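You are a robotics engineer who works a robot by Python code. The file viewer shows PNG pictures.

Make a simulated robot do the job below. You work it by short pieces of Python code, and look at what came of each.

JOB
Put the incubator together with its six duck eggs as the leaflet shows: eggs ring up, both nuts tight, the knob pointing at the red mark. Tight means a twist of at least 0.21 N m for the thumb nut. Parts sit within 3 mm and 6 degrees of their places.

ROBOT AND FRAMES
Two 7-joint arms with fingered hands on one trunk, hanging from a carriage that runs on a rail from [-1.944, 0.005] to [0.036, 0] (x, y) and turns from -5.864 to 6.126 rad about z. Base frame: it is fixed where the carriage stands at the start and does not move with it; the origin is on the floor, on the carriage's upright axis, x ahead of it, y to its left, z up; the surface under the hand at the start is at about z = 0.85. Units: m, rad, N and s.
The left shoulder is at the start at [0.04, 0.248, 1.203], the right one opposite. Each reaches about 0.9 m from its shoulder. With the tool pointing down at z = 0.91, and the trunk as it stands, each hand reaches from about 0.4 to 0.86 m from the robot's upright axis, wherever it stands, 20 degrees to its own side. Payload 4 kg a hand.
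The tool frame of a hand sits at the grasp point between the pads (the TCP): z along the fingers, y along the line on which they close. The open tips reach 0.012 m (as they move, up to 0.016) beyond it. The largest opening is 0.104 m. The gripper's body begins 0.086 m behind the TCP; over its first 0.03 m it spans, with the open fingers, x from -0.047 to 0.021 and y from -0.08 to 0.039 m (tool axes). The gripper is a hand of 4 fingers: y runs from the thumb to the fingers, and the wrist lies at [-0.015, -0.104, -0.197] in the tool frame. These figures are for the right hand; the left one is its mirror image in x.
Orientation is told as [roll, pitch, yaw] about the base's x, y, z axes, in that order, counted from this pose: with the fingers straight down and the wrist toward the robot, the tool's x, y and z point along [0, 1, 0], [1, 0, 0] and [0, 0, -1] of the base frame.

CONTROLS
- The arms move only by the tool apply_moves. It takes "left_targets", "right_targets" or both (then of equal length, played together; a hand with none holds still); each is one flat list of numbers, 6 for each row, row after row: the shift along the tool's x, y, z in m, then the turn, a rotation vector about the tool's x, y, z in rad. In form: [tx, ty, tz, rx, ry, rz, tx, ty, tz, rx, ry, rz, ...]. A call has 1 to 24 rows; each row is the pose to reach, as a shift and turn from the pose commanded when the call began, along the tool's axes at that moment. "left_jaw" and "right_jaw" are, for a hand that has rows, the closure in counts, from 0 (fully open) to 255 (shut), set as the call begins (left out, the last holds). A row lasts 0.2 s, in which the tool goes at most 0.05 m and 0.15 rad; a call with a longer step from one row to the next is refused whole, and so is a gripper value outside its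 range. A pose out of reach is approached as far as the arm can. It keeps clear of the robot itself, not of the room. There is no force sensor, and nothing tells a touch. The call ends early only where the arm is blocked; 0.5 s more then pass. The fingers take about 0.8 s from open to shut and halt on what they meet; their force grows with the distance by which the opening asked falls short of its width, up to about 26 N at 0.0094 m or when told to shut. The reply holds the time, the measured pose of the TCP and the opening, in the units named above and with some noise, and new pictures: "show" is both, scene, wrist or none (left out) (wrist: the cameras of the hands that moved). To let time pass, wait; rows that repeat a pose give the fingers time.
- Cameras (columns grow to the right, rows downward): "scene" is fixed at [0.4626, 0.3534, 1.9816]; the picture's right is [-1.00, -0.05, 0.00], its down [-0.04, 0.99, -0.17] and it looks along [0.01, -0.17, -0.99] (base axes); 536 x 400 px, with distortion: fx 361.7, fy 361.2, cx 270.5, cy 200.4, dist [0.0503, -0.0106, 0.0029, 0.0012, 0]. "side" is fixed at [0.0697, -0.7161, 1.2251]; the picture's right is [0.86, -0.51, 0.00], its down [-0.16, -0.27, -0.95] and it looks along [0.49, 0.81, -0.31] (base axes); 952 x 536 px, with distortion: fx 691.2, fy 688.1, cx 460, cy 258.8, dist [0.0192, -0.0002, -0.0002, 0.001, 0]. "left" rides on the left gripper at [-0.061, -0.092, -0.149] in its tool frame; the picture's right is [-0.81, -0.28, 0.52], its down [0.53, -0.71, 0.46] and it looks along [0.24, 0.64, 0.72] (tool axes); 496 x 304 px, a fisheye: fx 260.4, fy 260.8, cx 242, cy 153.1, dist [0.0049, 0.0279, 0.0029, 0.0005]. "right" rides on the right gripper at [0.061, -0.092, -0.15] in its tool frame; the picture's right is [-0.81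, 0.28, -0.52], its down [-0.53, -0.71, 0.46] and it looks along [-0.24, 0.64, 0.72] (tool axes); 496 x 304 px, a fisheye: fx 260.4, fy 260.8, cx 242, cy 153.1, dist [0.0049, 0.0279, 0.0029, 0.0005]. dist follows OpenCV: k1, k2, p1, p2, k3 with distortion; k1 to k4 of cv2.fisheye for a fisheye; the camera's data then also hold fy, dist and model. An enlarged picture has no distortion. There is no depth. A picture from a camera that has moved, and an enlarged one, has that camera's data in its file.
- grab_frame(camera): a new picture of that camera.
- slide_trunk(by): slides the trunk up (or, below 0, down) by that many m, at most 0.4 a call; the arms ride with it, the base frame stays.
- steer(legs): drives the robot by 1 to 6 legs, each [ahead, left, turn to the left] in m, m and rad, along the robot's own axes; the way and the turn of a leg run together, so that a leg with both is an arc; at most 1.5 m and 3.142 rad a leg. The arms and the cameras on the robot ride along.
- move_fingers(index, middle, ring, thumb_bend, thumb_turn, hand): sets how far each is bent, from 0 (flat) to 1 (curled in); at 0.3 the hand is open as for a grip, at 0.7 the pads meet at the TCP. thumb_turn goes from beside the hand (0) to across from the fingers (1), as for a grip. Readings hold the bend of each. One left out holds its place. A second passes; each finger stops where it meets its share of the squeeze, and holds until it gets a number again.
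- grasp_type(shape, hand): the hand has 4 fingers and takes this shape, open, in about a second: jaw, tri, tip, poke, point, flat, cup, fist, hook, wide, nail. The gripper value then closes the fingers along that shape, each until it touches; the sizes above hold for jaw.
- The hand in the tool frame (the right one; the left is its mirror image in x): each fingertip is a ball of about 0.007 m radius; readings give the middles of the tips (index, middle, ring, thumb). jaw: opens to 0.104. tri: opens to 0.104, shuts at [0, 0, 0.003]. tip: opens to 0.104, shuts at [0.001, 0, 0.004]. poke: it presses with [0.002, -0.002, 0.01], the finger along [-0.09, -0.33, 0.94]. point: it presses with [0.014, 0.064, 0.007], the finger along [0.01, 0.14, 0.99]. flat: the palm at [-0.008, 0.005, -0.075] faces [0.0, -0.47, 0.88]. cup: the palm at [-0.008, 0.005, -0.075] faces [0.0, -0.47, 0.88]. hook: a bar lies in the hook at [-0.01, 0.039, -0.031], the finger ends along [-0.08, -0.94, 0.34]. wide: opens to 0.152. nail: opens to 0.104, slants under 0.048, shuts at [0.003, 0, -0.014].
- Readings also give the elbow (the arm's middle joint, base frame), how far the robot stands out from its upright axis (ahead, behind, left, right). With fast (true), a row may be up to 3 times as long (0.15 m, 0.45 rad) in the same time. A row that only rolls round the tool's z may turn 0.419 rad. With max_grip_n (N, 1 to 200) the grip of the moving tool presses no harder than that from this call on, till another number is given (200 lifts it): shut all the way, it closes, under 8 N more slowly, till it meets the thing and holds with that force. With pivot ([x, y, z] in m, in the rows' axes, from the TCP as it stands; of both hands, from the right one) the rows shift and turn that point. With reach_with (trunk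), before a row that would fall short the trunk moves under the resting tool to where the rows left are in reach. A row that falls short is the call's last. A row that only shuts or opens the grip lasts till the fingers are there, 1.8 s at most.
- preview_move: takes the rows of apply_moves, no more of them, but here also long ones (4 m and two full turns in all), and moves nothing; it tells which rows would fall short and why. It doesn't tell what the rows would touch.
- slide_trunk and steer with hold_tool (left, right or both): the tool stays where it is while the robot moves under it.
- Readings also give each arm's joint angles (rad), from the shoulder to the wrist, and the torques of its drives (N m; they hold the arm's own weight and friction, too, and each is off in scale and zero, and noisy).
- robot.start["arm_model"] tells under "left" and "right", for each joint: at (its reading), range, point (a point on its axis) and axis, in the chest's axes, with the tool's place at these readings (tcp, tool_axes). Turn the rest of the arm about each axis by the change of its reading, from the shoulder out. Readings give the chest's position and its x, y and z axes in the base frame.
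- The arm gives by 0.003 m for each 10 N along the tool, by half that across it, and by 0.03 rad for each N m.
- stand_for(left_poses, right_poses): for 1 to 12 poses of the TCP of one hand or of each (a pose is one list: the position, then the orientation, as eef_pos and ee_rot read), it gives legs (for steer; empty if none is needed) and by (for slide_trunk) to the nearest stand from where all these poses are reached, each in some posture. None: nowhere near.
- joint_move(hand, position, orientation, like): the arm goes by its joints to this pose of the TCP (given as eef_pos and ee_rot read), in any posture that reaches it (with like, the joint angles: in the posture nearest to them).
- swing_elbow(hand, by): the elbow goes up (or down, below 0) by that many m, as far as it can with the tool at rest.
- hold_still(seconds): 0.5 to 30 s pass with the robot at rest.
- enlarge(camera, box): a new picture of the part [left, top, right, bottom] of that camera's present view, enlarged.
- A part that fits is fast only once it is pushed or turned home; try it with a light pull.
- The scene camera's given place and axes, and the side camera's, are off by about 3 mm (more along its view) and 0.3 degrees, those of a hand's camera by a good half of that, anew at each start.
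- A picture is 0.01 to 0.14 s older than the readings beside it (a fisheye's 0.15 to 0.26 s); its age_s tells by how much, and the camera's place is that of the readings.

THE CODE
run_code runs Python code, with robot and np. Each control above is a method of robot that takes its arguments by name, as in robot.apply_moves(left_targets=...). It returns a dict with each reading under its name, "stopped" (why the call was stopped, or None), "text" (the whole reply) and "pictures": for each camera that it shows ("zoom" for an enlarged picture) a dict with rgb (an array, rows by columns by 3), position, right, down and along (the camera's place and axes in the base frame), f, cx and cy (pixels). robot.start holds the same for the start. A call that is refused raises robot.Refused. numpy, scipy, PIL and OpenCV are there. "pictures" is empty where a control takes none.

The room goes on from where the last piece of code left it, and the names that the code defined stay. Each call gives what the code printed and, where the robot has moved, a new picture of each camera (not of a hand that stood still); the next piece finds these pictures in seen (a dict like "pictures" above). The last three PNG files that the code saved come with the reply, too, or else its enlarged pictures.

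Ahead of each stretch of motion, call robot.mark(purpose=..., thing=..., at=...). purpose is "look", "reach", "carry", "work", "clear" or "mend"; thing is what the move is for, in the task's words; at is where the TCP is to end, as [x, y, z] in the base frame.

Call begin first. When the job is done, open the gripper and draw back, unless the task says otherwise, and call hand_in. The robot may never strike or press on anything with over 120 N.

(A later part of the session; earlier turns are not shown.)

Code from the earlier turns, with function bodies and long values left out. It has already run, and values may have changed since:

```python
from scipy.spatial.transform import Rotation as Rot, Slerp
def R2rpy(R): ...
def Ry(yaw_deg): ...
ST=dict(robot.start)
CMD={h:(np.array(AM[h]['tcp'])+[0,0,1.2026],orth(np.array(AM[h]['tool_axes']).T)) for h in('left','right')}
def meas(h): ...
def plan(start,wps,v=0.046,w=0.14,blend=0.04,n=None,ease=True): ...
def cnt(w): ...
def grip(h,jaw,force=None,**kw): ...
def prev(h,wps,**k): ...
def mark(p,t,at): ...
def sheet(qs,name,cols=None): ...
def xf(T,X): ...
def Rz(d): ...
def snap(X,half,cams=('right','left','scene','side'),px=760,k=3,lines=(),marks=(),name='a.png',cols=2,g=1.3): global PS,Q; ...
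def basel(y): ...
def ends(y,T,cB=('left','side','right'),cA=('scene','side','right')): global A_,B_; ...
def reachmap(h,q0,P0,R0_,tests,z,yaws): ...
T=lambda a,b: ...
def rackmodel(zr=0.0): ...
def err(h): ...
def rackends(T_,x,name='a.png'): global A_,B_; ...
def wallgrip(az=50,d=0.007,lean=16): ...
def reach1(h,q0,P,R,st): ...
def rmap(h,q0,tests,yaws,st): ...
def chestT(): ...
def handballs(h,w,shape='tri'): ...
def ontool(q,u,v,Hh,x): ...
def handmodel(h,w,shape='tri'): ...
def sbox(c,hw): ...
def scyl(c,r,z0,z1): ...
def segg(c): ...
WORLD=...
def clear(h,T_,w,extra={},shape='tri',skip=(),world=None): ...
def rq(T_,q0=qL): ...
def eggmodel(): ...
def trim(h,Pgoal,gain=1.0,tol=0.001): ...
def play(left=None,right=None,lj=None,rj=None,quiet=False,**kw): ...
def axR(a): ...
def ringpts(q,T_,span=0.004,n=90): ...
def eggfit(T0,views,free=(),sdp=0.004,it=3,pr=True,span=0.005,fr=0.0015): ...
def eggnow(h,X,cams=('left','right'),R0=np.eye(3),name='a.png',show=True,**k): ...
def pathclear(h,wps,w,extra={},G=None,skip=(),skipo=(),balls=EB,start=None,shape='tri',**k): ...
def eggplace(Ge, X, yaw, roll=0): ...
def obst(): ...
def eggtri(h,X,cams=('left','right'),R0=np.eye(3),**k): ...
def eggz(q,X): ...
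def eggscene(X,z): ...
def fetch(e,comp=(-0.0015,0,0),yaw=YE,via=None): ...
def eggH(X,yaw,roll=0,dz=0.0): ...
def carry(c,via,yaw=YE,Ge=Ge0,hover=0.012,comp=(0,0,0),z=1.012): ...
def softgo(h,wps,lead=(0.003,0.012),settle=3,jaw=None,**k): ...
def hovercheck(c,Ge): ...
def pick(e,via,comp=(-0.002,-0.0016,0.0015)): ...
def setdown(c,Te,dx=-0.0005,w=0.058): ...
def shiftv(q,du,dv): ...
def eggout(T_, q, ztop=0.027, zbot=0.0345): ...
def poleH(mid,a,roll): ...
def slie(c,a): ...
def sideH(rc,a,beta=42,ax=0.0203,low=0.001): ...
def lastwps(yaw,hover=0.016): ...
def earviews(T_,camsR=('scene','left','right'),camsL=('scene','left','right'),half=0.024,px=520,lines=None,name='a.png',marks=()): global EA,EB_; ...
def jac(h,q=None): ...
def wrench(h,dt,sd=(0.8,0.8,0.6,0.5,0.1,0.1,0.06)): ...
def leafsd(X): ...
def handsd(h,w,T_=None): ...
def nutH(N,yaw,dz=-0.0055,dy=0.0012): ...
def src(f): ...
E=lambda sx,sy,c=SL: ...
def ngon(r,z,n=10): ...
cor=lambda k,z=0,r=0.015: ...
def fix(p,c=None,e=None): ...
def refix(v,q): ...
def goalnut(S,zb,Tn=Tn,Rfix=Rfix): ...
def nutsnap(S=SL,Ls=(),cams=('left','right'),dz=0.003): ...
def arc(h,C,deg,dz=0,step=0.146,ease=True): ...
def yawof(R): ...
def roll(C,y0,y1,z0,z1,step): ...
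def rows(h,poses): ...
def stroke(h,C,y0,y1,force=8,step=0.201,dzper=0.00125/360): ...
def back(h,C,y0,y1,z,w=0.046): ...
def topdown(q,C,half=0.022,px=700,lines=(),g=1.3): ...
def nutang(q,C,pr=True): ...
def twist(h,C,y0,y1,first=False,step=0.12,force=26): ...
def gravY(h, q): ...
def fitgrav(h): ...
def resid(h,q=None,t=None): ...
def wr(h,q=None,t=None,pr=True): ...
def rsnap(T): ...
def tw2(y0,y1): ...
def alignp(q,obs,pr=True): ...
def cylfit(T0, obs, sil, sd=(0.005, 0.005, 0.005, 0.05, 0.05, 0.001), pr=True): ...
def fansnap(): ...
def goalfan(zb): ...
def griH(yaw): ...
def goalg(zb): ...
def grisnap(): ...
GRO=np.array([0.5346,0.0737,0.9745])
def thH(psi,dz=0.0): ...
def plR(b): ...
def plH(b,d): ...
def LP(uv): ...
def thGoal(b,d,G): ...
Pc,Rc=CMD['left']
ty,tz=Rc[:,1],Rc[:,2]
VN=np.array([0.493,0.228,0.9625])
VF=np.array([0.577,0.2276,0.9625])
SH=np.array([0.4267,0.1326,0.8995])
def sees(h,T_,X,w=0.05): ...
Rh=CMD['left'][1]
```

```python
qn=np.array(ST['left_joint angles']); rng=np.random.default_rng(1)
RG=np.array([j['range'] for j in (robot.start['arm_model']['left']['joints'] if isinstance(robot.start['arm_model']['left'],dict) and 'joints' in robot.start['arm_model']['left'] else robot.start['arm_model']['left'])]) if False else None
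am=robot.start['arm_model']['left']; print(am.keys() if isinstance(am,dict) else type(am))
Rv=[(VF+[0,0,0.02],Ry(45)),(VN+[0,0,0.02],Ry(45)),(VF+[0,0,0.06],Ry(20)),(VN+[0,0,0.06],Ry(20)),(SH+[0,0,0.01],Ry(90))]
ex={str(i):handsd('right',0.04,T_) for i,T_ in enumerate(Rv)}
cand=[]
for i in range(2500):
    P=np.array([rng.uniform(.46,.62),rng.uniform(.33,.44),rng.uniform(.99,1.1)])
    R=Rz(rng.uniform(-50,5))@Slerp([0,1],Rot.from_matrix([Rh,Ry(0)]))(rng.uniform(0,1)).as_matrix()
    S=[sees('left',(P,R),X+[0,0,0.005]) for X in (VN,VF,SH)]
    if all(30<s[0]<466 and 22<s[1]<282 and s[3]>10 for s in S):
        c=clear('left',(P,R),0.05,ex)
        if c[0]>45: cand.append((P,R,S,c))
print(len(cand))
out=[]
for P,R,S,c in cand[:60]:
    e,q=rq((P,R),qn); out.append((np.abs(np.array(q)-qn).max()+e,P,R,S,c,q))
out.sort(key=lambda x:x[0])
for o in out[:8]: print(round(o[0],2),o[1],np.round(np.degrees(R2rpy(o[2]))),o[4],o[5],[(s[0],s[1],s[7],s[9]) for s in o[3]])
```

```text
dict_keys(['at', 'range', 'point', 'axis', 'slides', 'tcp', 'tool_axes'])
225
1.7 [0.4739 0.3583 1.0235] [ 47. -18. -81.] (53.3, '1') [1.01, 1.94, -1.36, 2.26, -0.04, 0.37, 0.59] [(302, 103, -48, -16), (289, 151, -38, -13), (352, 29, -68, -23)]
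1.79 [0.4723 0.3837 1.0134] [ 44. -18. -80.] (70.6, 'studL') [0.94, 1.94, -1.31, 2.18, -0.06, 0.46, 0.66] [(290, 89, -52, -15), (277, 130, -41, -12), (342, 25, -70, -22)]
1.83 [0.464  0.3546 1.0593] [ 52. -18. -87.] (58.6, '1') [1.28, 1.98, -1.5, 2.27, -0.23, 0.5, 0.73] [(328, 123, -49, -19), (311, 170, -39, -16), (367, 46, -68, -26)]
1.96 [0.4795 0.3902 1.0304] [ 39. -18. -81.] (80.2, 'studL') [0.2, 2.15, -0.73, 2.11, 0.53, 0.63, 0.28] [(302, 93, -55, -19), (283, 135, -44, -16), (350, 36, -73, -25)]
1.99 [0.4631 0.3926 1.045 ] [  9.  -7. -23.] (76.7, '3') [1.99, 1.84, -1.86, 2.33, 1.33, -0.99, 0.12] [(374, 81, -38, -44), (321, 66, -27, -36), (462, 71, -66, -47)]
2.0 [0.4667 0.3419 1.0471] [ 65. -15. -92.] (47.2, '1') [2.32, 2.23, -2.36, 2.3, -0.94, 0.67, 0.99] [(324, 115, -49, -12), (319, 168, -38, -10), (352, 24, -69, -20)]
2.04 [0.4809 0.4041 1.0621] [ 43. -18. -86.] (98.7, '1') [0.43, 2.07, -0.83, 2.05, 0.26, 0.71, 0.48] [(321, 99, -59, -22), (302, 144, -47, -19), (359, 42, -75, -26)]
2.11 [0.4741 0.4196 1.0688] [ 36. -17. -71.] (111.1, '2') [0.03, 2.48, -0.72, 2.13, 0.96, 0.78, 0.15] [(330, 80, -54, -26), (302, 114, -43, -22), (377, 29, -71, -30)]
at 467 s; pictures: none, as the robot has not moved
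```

```python
WORLD['thermo']=scyl(GRO,0.0175,0.9745,0.9865)
OB=(np.array([0.505,0.395,1.015]),Ry(-42))
print([sees('left',OB,X+[0,0,0.005]) for X in (VN,VF,SH,GRO)], clear('left',OB,0.05,ex), rq(OB,qn))
Pc,Rc=CMD['left']; sl=Slerp([0,1],Rot.from_matrix([Rc,OB[1]]))
wL=[(Pc+[-0.004,0,0.05],Rc),(np.array([0.53,0.13,1.085]),sl(0.15).as_matrix()),(np.array([0.53,0.30,1.07]),sl(0.75).as_matrix()),OB]
pathclear('left',wL,0.05,extra={'R':handsd('right',0.047)},blend=0.025)
prev('left',wL,blend=0.025)
# right hand on the dial
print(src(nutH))
for yaw in (0,15,30,45):
    T_=(np.array([GRO[0],GRO[1],0.9825]),Ry(yaw)); print(yaw,clear('right',T_,0.047,skip=('thermo',)),clear('right',T_,0.047,skip=('thermo','lid')),clear('right',T_,0.047,skip=('lid','fan','studR')))
```

```text
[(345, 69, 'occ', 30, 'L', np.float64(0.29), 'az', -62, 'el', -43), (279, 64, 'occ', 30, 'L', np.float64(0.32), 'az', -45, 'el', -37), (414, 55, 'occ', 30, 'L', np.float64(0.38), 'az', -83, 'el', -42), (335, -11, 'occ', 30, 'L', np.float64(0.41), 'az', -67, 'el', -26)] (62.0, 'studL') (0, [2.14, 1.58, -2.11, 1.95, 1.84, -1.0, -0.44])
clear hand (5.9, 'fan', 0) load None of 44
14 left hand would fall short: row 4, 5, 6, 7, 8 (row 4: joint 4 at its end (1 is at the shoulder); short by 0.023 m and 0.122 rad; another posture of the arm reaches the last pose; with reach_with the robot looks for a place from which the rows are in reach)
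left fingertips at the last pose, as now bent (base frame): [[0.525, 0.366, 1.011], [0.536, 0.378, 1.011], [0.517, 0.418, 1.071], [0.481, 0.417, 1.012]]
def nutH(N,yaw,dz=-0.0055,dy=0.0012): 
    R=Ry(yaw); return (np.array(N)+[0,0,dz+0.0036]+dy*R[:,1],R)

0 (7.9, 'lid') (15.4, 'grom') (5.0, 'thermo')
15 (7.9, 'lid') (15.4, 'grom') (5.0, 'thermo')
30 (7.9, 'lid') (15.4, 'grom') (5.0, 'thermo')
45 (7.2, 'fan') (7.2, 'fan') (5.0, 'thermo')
at 467 s; pictures: scene, side
```

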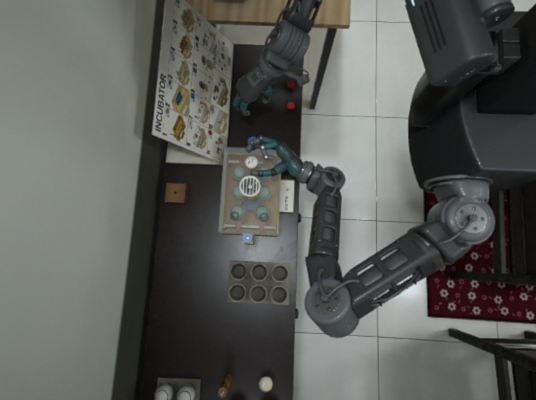

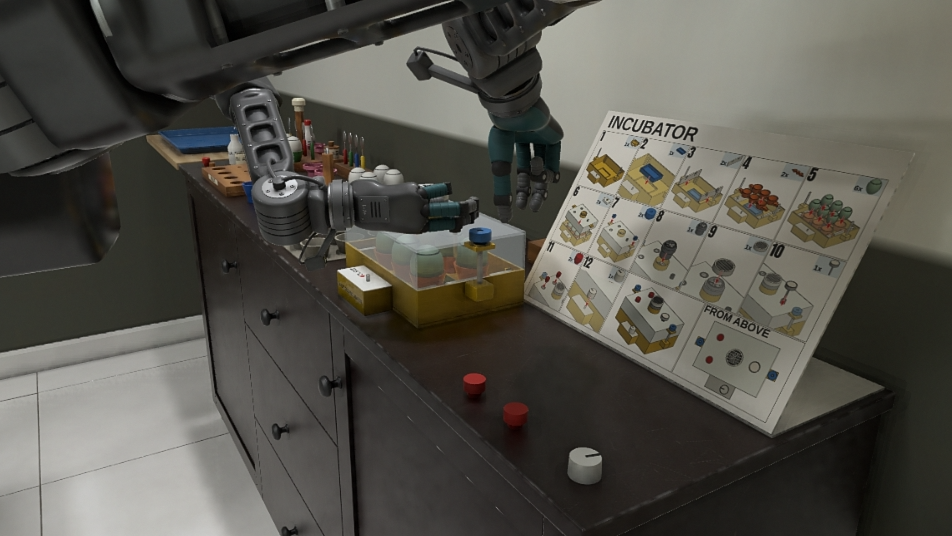

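```python
OB=(np.array([0.515,0.395,1.015]),Ry(-42)); sl=Slerp([0,1],Rot.from_matrix([Rc,OB[1]]))
wL=[(Pc+[0.002,0,0.045],Rc),(np.array([0.585,0.13,1.075]),sl(0.2).as_matrix()),(np.array([0.585,0.30,1.06]),sl(0.8).as_matrix()),OB]
pathclear('left',wL,0.05,extra={'R':handsd('right',0.047)},blend=0.025)
prev('left',wL,blend=0.025)
pL=plan(CMD['left'],wL,blend=0.025); pL=[(Pc+[0,0,0.004],Rc)]+pL
TH=(np.array([GRO[0]+0.001,GRO[1],0.9830]),Ry(12))
wR=[(TH[0]+[0,-0.02,0.05],TH[1]),(TH[0]+[0,0,0.03],TH[1])]
pR=plan(CMD['right'],wR,blend=0.02); pR=[CMD['right']]*(len(pL)-len(pR)-1)+pR+[pR[-1]]*3
N=max(len(pL),len(pR)); pL+=[pL[-1]]*(N-len(pL))
print(N,[clear('left',a,0.05,{'R':handsd('right',0.047,b_)},world={'x':lambda X:np.ones(len(X))})[0] for a,b_ in zip(pL,pR)])
print(robot.preview_move(left_targets=rows('left',pL),right_targets=rows('right',pR))['text'])
```

```text
clear hand (5.8, 'fan', 0) load None of 46
15 every row is in reach
left fingertips at the last pose, as now bent (base frame): [[0.535, 0.366, 1.011], [0.546, 0.378, 1.011], [0.527, 0.418, 1.071], [0.491, 0.417, 1.012]]
18 [75.9, 74.2, 78.2, 91.4, 113.0, 136.1, 159.5, 183.4, 207.7, 232.4, 233.5, 219.5, 212.0, 218.2, 234.9, 246.4, 246.4, 246.4]
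every row is in reach
left fingertips at the last pose, as now bent (base frame): [[0.535, 0.366, 1.011], [0.546, 0.378, 1.011], [0.527, 0.418, 1.071], [0.491, 0.417, 1.012]]
right fingertips at the last pose, as now bent (base frame): [[0.563, 0.089, 1.009], [0.566, 0.072, 1.009], [0.533, 0.048, 1.069], [0.505, 0.068, 1.01]]
at 467 s; pictures: scene, side
```

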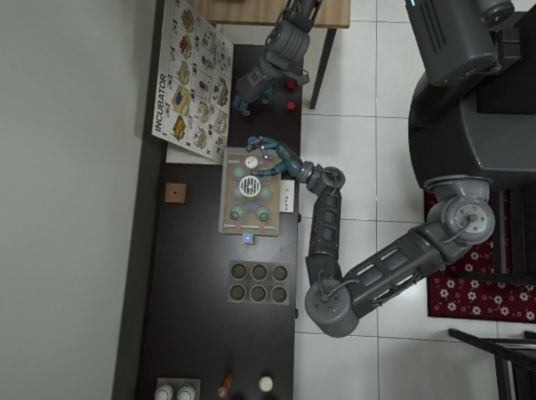

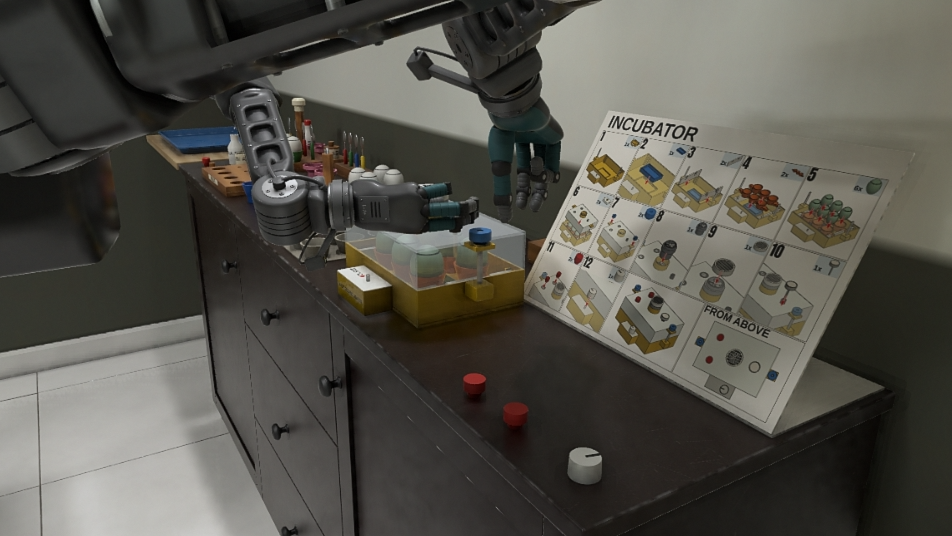

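```python
TH=(np.array([GRO[0]+0.0005,GRO[1]-0.0005,0.9845]),Ry(12))
wR=[(TH[0]+[0,-0.004,0.05],TH[1]),(TH[0]+[0,0,0.02],TH[1]),TH]
pathclear('right',wR,0.05,blend=0.015)
pR=plan(CMD['right'],wR,blend=0.015,v=0.035); pL=[(Pc+[0,0,0.004],Rc)]+plan(CMD['left'],wL,blend=0.025)
k=9; print(len(pL),len(pR))
mark('clear','thermometer',OB[0])
play(left=pL[:k],quiet=True) if False else None
pR=[CMD['right']]*k+pR+[pR[-1]]*2
mark('reach','thermometer',TH[0])
play(left=pL,right=pR,rj=cnt(0.05))
wr('right')
snap(GRO+[0,0,0.008],0.04,cams=('side','right'),px=760,k=4)
```

```text
clear hand (6.1, 'thermo', 19) load None of 21
16 7
left t 471.3 P [0.516  0.3936 1.0145] rpy [  0.1  -0.1 -42. ] err mm [ 1.  -1.4 -0.5] deg [-0.03 -0.12  0.  ] w 0.0506 q [2.124, 1.548, -2.129, 1.92, 1.847, -0.965, -0.449]
   tips [[-0.0095, 0.0316, 0.0046], [0.0077, 0.032, 0.0033], [0.0246, -0.0064, -0.0566], [0.0, -0.0323, 0.0034]] bend [0.51, 0.51, 0.95, 0.5, 1.0] tq [8.49, -7.21, 8.4, -0.05, 0.19, 0.51, 0.0]
right t 471.3 P [0.5351 0.0754 0.9841] rpy [ 0.   0.2 11.9] err mm [ 0.   2.2 -0.4] deg [-0.05  0.22 -0.14] w 0.0496 q [1.866, 0.222, -1.927, 1.817, 1.103, -1.138, 1.569]
   tips [[0.0093, 0.0318, 0.004], [-0.0088, 0.0315, 0.0038], [-0.0251, -0.0069, -0.0563], [-0.0005, -0.033, 0.0027]] bend [0.51, 0.51, 0.95, 0.5, 1.0] tq [18.06, 1.13, 4.93, -3.87, -0.25, 0.18, 0.29]
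res [-1.02 -1.05  0.29  0.64  0.12 -0.31 -0.09] F [ 1.8  0.5 -0.6] M [0.11 0.09 0.02] +- [0.59 0.64 0.65 0.08]
at 471 s; pictures: scene, right, left, side, a.png
```

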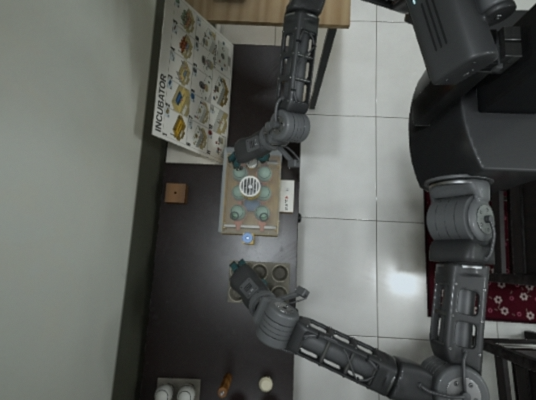

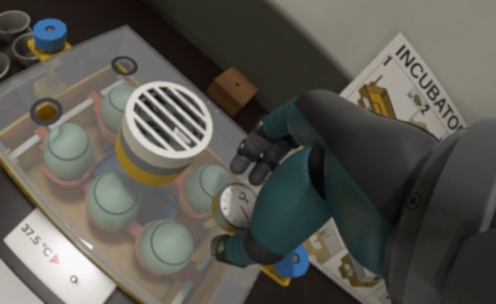

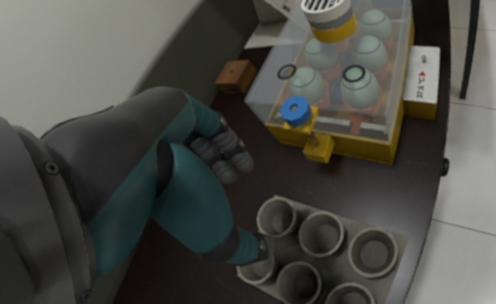

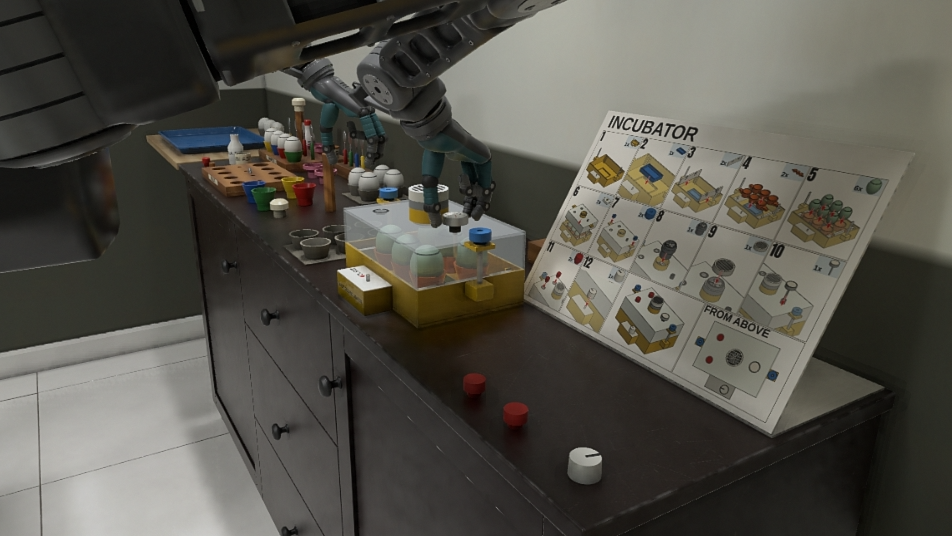

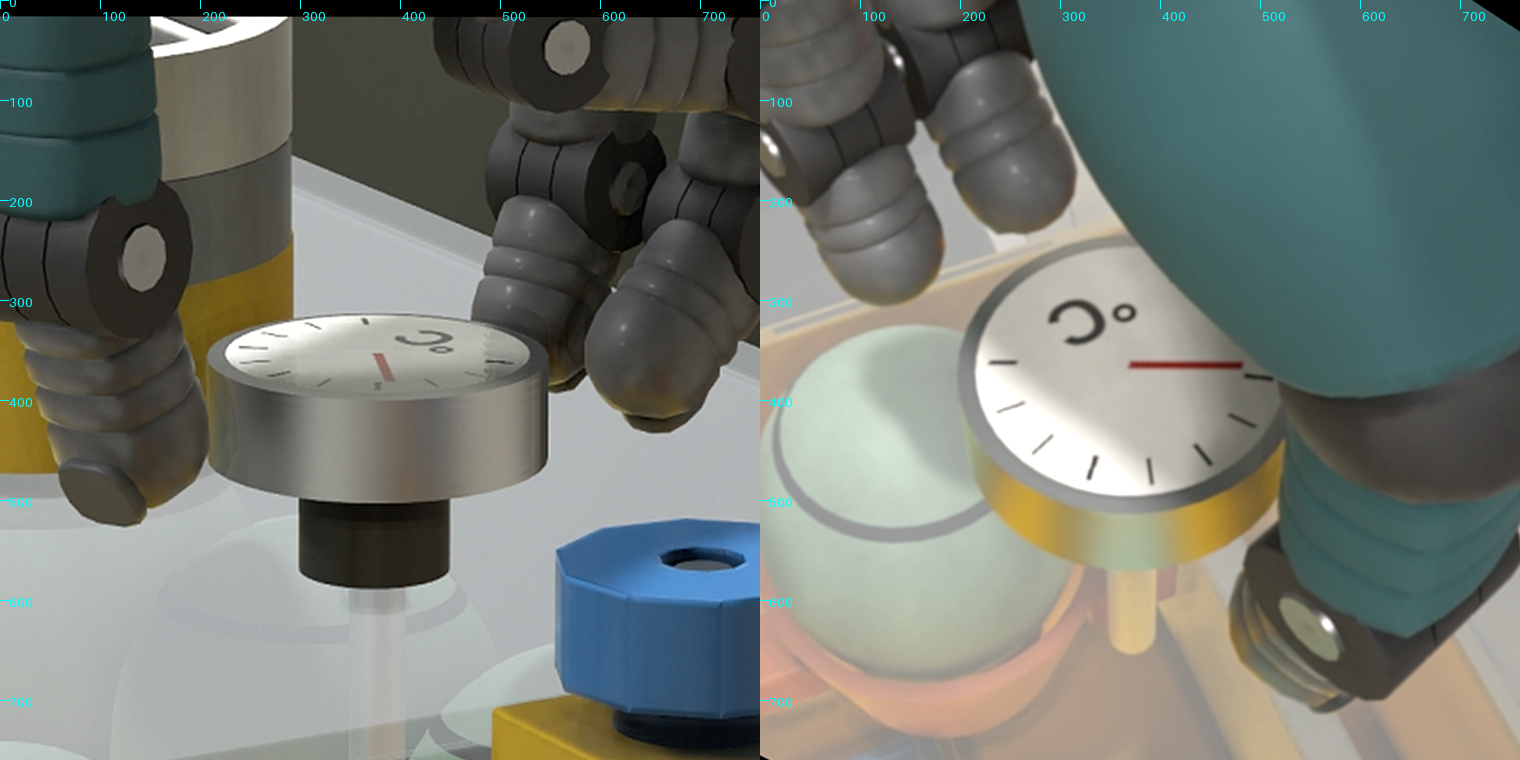

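```python
mark('work','thermometer',TH[0])
grip('right',cnt(0.010),24,quiet=True); w0=wr('right'); print(ST['right_width'],ST['right_bend'],meas('right')[0])
Pc,Rc=CMD['right']
play(right=[(Pc+[0,-0.0005,-z],Rc) for z in (0.001,0.004,0.008,0.008)]); wr('right')
snap(GRO+[0,0,0.008],0.04,cams=('side','right'),px=760,k=4)
```

```text
res [-0.89 -0.37 -0.27  0.09 -0.12 -0.19 -0.05] F [-0.4 -0.1  0.9] M [ 0.06  0.07 -0.01] +- [0.59 0.64 0.65 0.08]
0.0253 [0.61, 0.59, 0.99, 0.58, 1.0] [0.5346 0.0755 0.984 ]
right t 473.8 P [0.5348 0.0756 0.9835] rpy [ 0.1  0.1 12. ] err mm [-0.3  2.9  7. ] deg [0.1  0.08 0.03] w 0.0258 q [1.859, 0.225, -1.927, 1.82, 1.093, -1.136, 1.574]
   tips [[0.0095, 0.018, 0.0033], [-0.0092, 0.0207, 0.0029], [-0.0242, -0.0037, -0.0659], [0.0003, -0.0233, 0.0029]] bend [0.62, 0.6, 1.0, 0.58, 1.0] tq [13.36, 0.93, 0.97, -3.57, 0.16, -0.21, 0.28]
res [-5.7  -1.19 -3.68  0.84  0.53 -0.7  -0.09] F [-0.6  0.4  9.2] M [0.13 0.14 0.12] +- [0.59 0.65 0.65 0.08]
at 474 s; pictures: scene, right, side, a.png
```

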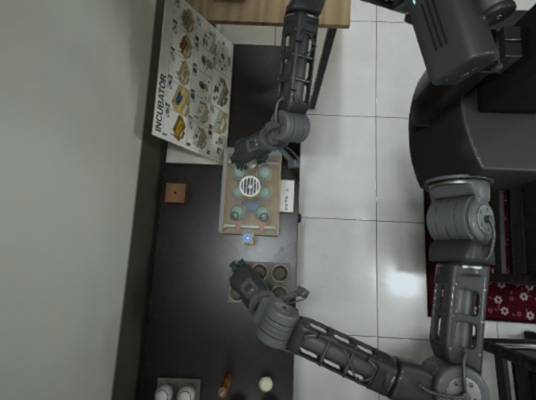

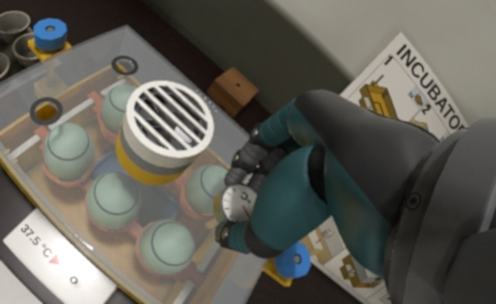

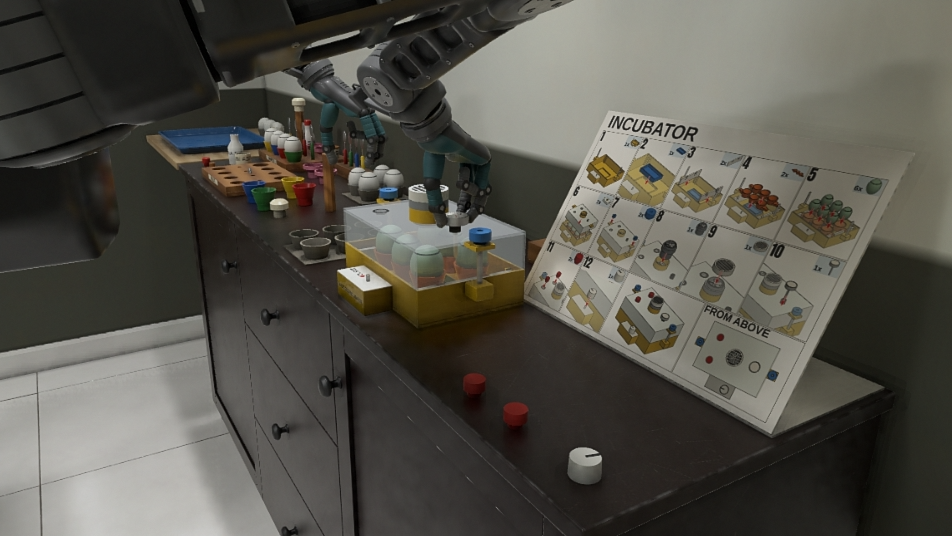

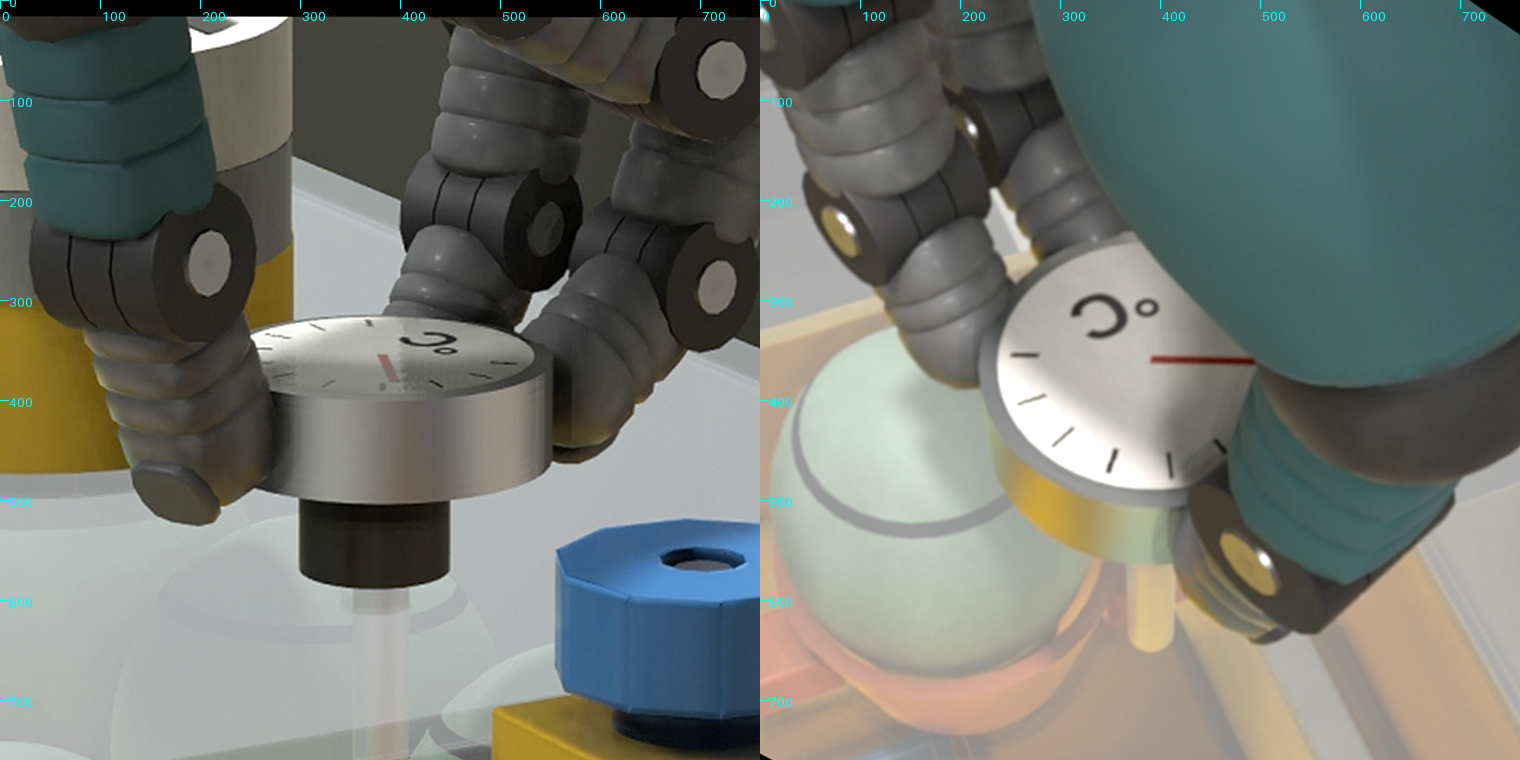

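```python
play(right=[(Pc+[0,-0.0005,-z],Rc) for z in (0.0125,0.0125)],quiet=True); wr('right'); print(meas('right')[0])
play(right=[(Pc+[0,-0.0005,z],Rc) for z in (-0.003,0.0035,0.0035)]); wr('right')
snap(GRO+[0,0,0.008],0.04,cams=('side','right'),px=760,k=4)
```

```text
res [-9.86 -1.46 -5.85  0.61  0.85 -0.92 -0.22] F [-2.1  0.2 15.5] M [0.18 0.12 0.08] +- [0.6  0.65 0.66 0.08]
[0.5345 0.0763 0.9817]
right t 475.4 P [0.534  0.0746 0.9897] rpy [ 0.   0.1 11.9] err mm [-1.1  1.9  1.7] deg [-0.02  0.11 -0.14] w 0.0239 q [1.881, 0.229, -1.929, 1.826, 1.117, -1.134, 1.566]
   tips [[0.0097, 0.0182, 0.0039], [-0.0077, 0.0203, 0.0037], [-0.0242, -0.0037, -0.0659], [0.0012, -0.0224, 0.0033]] bend [0.62, 0.59, 1.0, 0.58, 1.0] tq [18.57, 2.33, 4.25, -3.52, -0.28, -0.25, 0.19]
res [-0.49  0.05 -0.36  1.14  0.09 -0.74 -0.19] F [ 2.3  3.1 -1.2] M [ 0.08  0.14 -0.04] +- [0.59 0.64 0.65 0.08]
at 475 s; pictures: scene, right, side, a.png
```

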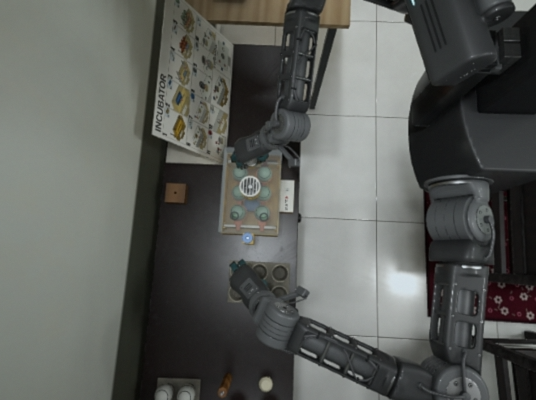

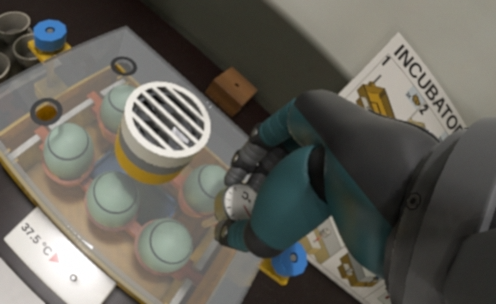

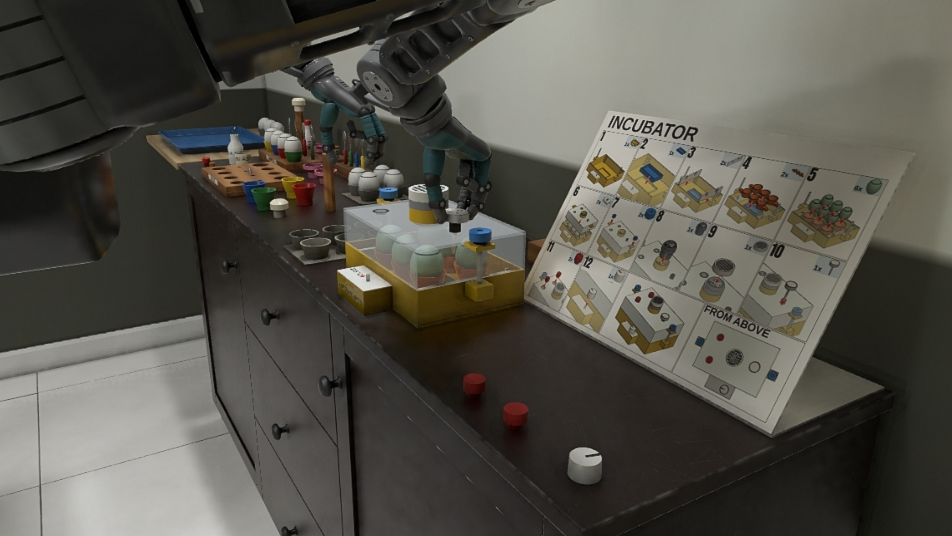

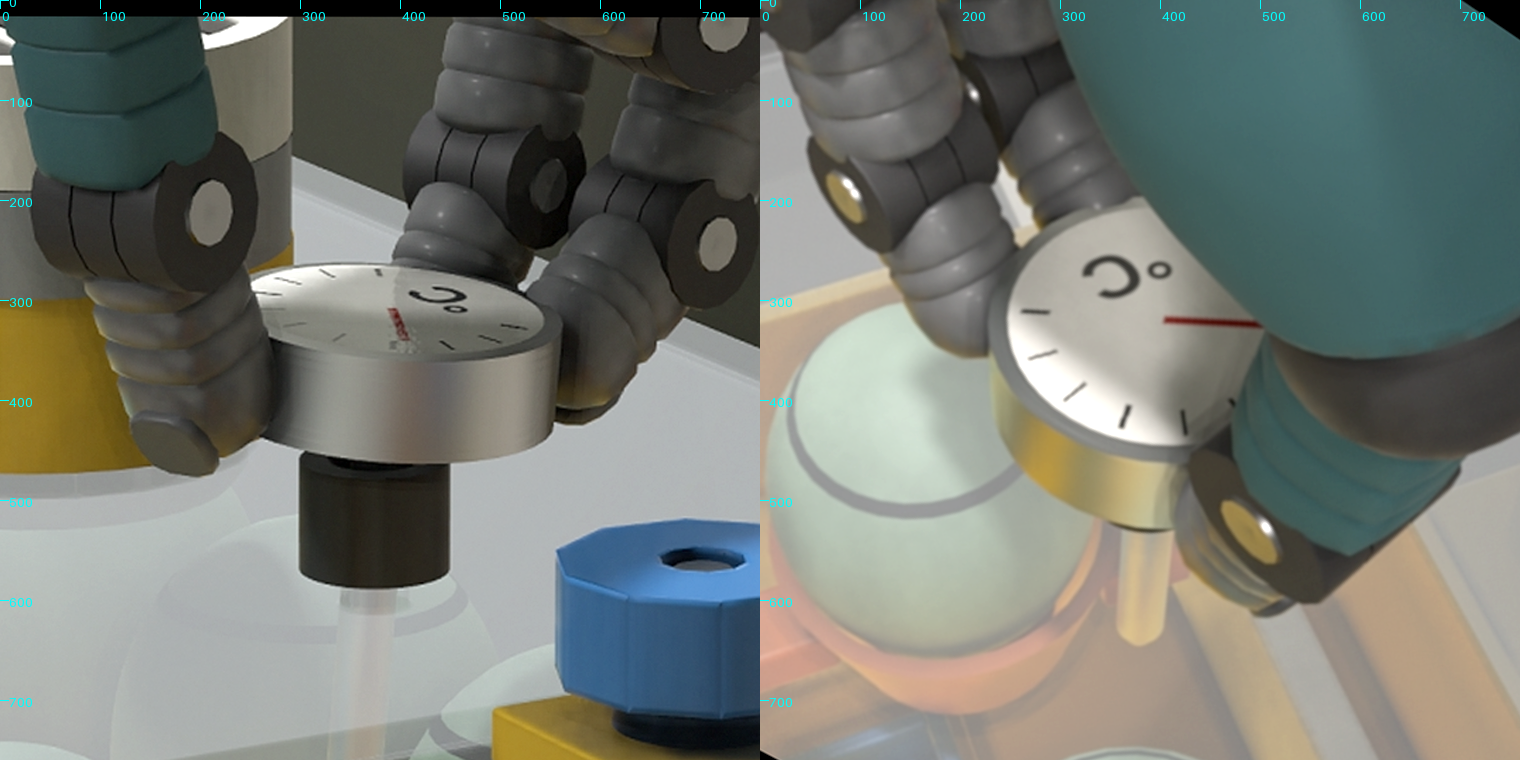

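```python
mark('work','thermometer',TH[0])
o=np.array([-0.0003,0.0003,0])
play(right=[(Pc+o+[0,0,z],Rc) for z in (0.012,0.021,0.021,0.014,0.008,0.004,0.001,0.001)],quiet=True); wr('right'); print(meas('right')[0])
snap(GRO+[0,0,0.008],0.03,cams=('side',),px=600,k=4); q1=Q['side']
play(right=[(Pc+o+[-0.0005,-0.0005,-z],Rc) for z in (0.005,0.012,0.018,0.018)],quiet=True); wr('right'); print(meas('right')[0],ST['right_width'])
snap(GRO+[0,0,0.008],0.03,cams=('side',),px=600,k=4); q2=Q['side']
sheet([q1,q2],'a.png')
```

```text
res [-1.78 -0.48 -1.23  0.97  0.28 -0.86 -0.2 ] F [2.  2.9 1.1] M [0.13 0.13 0.  ] +- [0.59 0.64 0.65 0.08]
[0.534  0.0733 0.9869]
res [-4.49  0.17 -3.32 -0.1   0.23 -1.34 -0.22] F [-1.1  3.2  6.2] M [0.17 0.14 0.09] +- [0.6  0.65 0.67 0.08]
[0.5331 0.0754 0.971 ] 0.0203
at 479 s; pictures: scene, right, side, a.png
```

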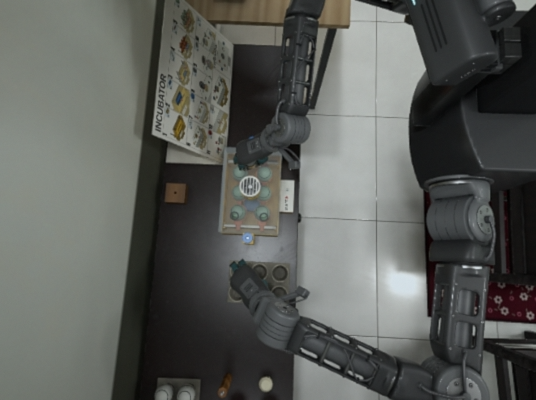

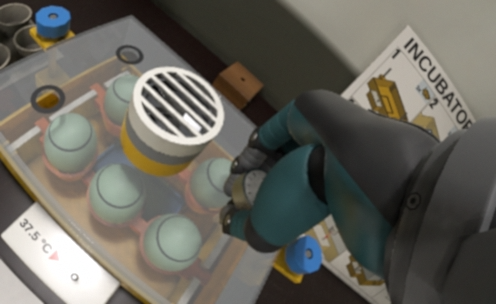

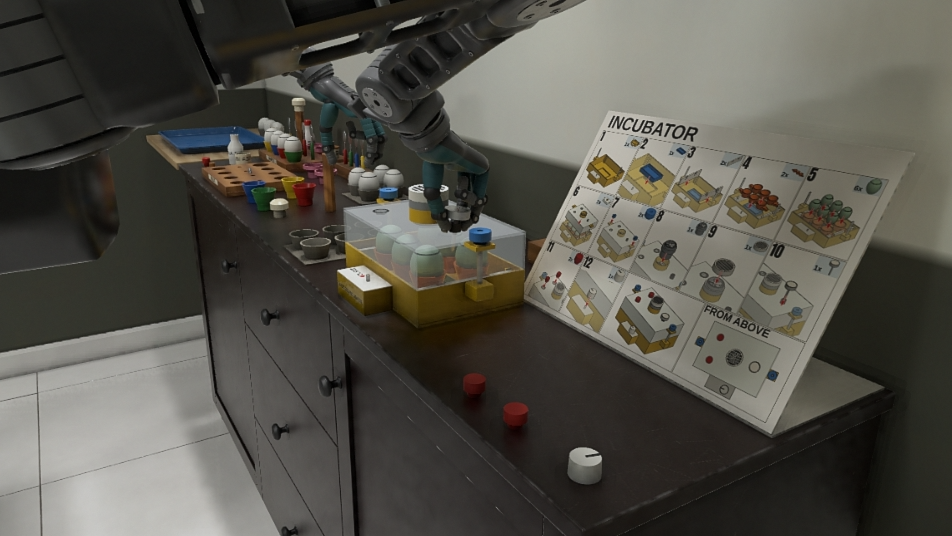

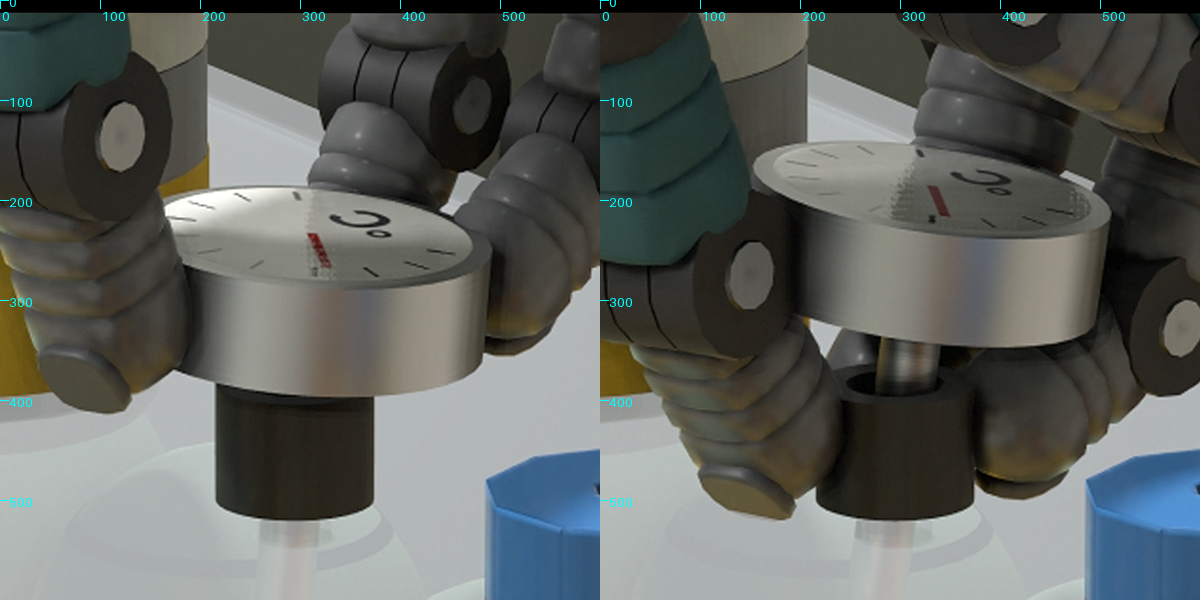

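```python
PT=np.array([GRO[0]+0.0005,GRO[1]-0.0008,0]); Z_=lambda z:(PT+[0,0,z],Rc)
mark('mend','thermometer',Z_(1.004)[0])
play(right=[Z_(z) for z in (0.973,0.976,0.978,0.990,1.004,1.004)],rj=cnt(0.05)); wr('right')
snap(GRO+[0,0,0.012],0.035,cams=('side','right'),px=700,k=4)
```

```text
right t 480.1 P [0.5356 0.0727 1.0027] rpy [-0.2  0.  11.9] err mm [ 0.5 -0.2 -1.3] deg [-0.17 -0.04 -0.08] w 0.0505 q [1.89, 0.239, -1.901, 1.824, 1.138, -1.155, 1.538]
   tips [[0.0094, 0.0323, 0.0042], [-0.0088, 0.0318, 0.004], [-0.0256, -0.0069, -0.0556], [-0.0001, -0.0331, 0.0033]] bend [0.51, 0.51, 0.95, 0.5, 1.0] tq [17.95, 0.59, 4.42, -4.28, -0.26, 0.28, 0.3]
res [-1.07 -1.57 -0.23  0.49  0.11 -0.22 -0.08] F [ 1.  -0.3  1. ] M [0.14 0.09 0.02] +- [0.59 0.64 0.63 0.08]
at 480 s; pictures: scene, right, side, a.png
```

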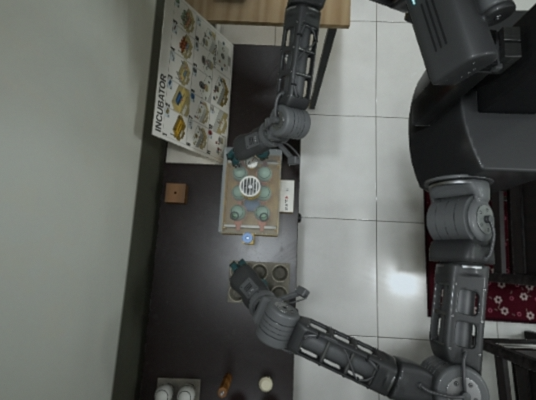

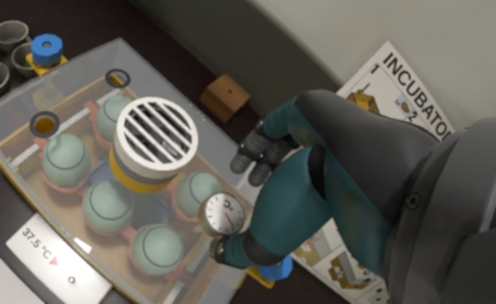

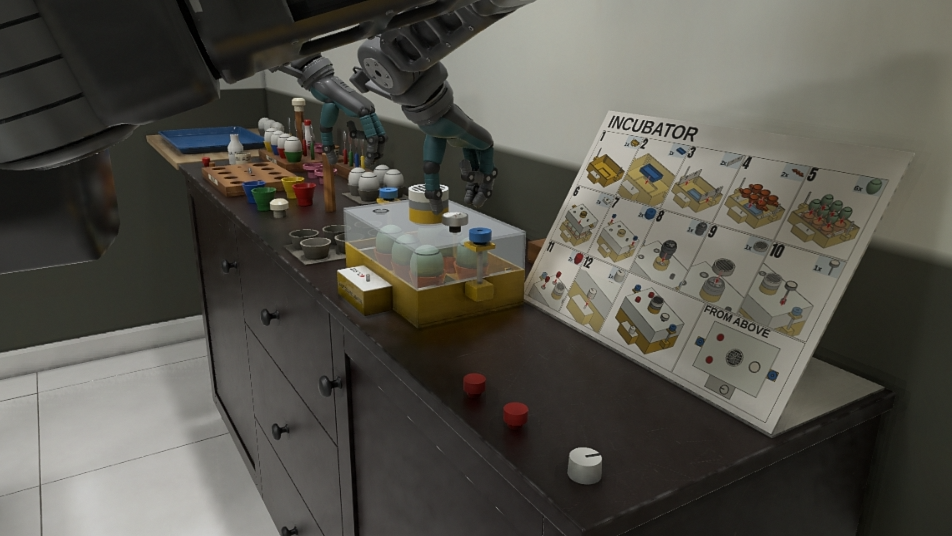

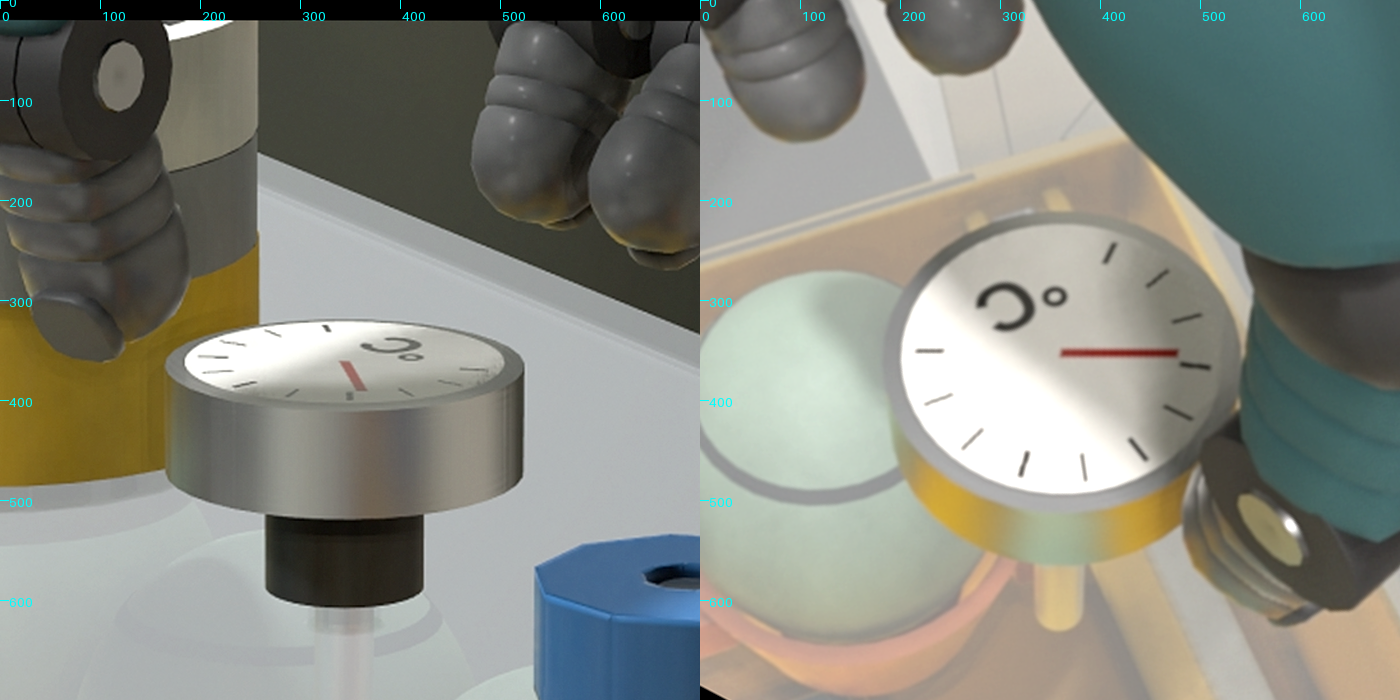

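```python
mark('work','thermometer',Z_(0.998)[0])
play(right=[Z_(z) for z in (1.005,1.005,1.003,0.999,0.992,0.985,0.981,0.981)],rj=cnt(0.003)); wr('right')
snap(GRO+[0,0,0.012],0.035,cams=('side','right'),px=700,k=4)
```

```text
right t 482.2 P [0.5377 0.0765 0.9925] rpy [ 0.2  0.2 11.9] err mm [ 2.6  3.6 11.5] deg [ 0.19  0.22 -0.08] w 0.0237 q [1.881, 0.227, -1.922, 1.817, 1.126, -1.136, 1.557]
   tips [[0.0092, 0.0163, 0.0043], [-0.0087, 0.0167, 0.0036], [-0.0251, -0.0071, -0.0569], [-0.0009, -0.0213, 0.0032]] bend [0.63, 0.62, 0.96, 0.58, 1.0] tq [7.81, -0.4, -1.98, -1.73, 0.74, -0.27, 0.17]
res [-11.28  -2.66  -6.61   2.96   1.1   -0.77  -0.2 ] F [-0.1 -0.4 18. ] M [0.17 0.26 0.05] +- [0.59 0.64 0.65 0.08]
at 482 s; pictures: scene, right, side, a.png
```

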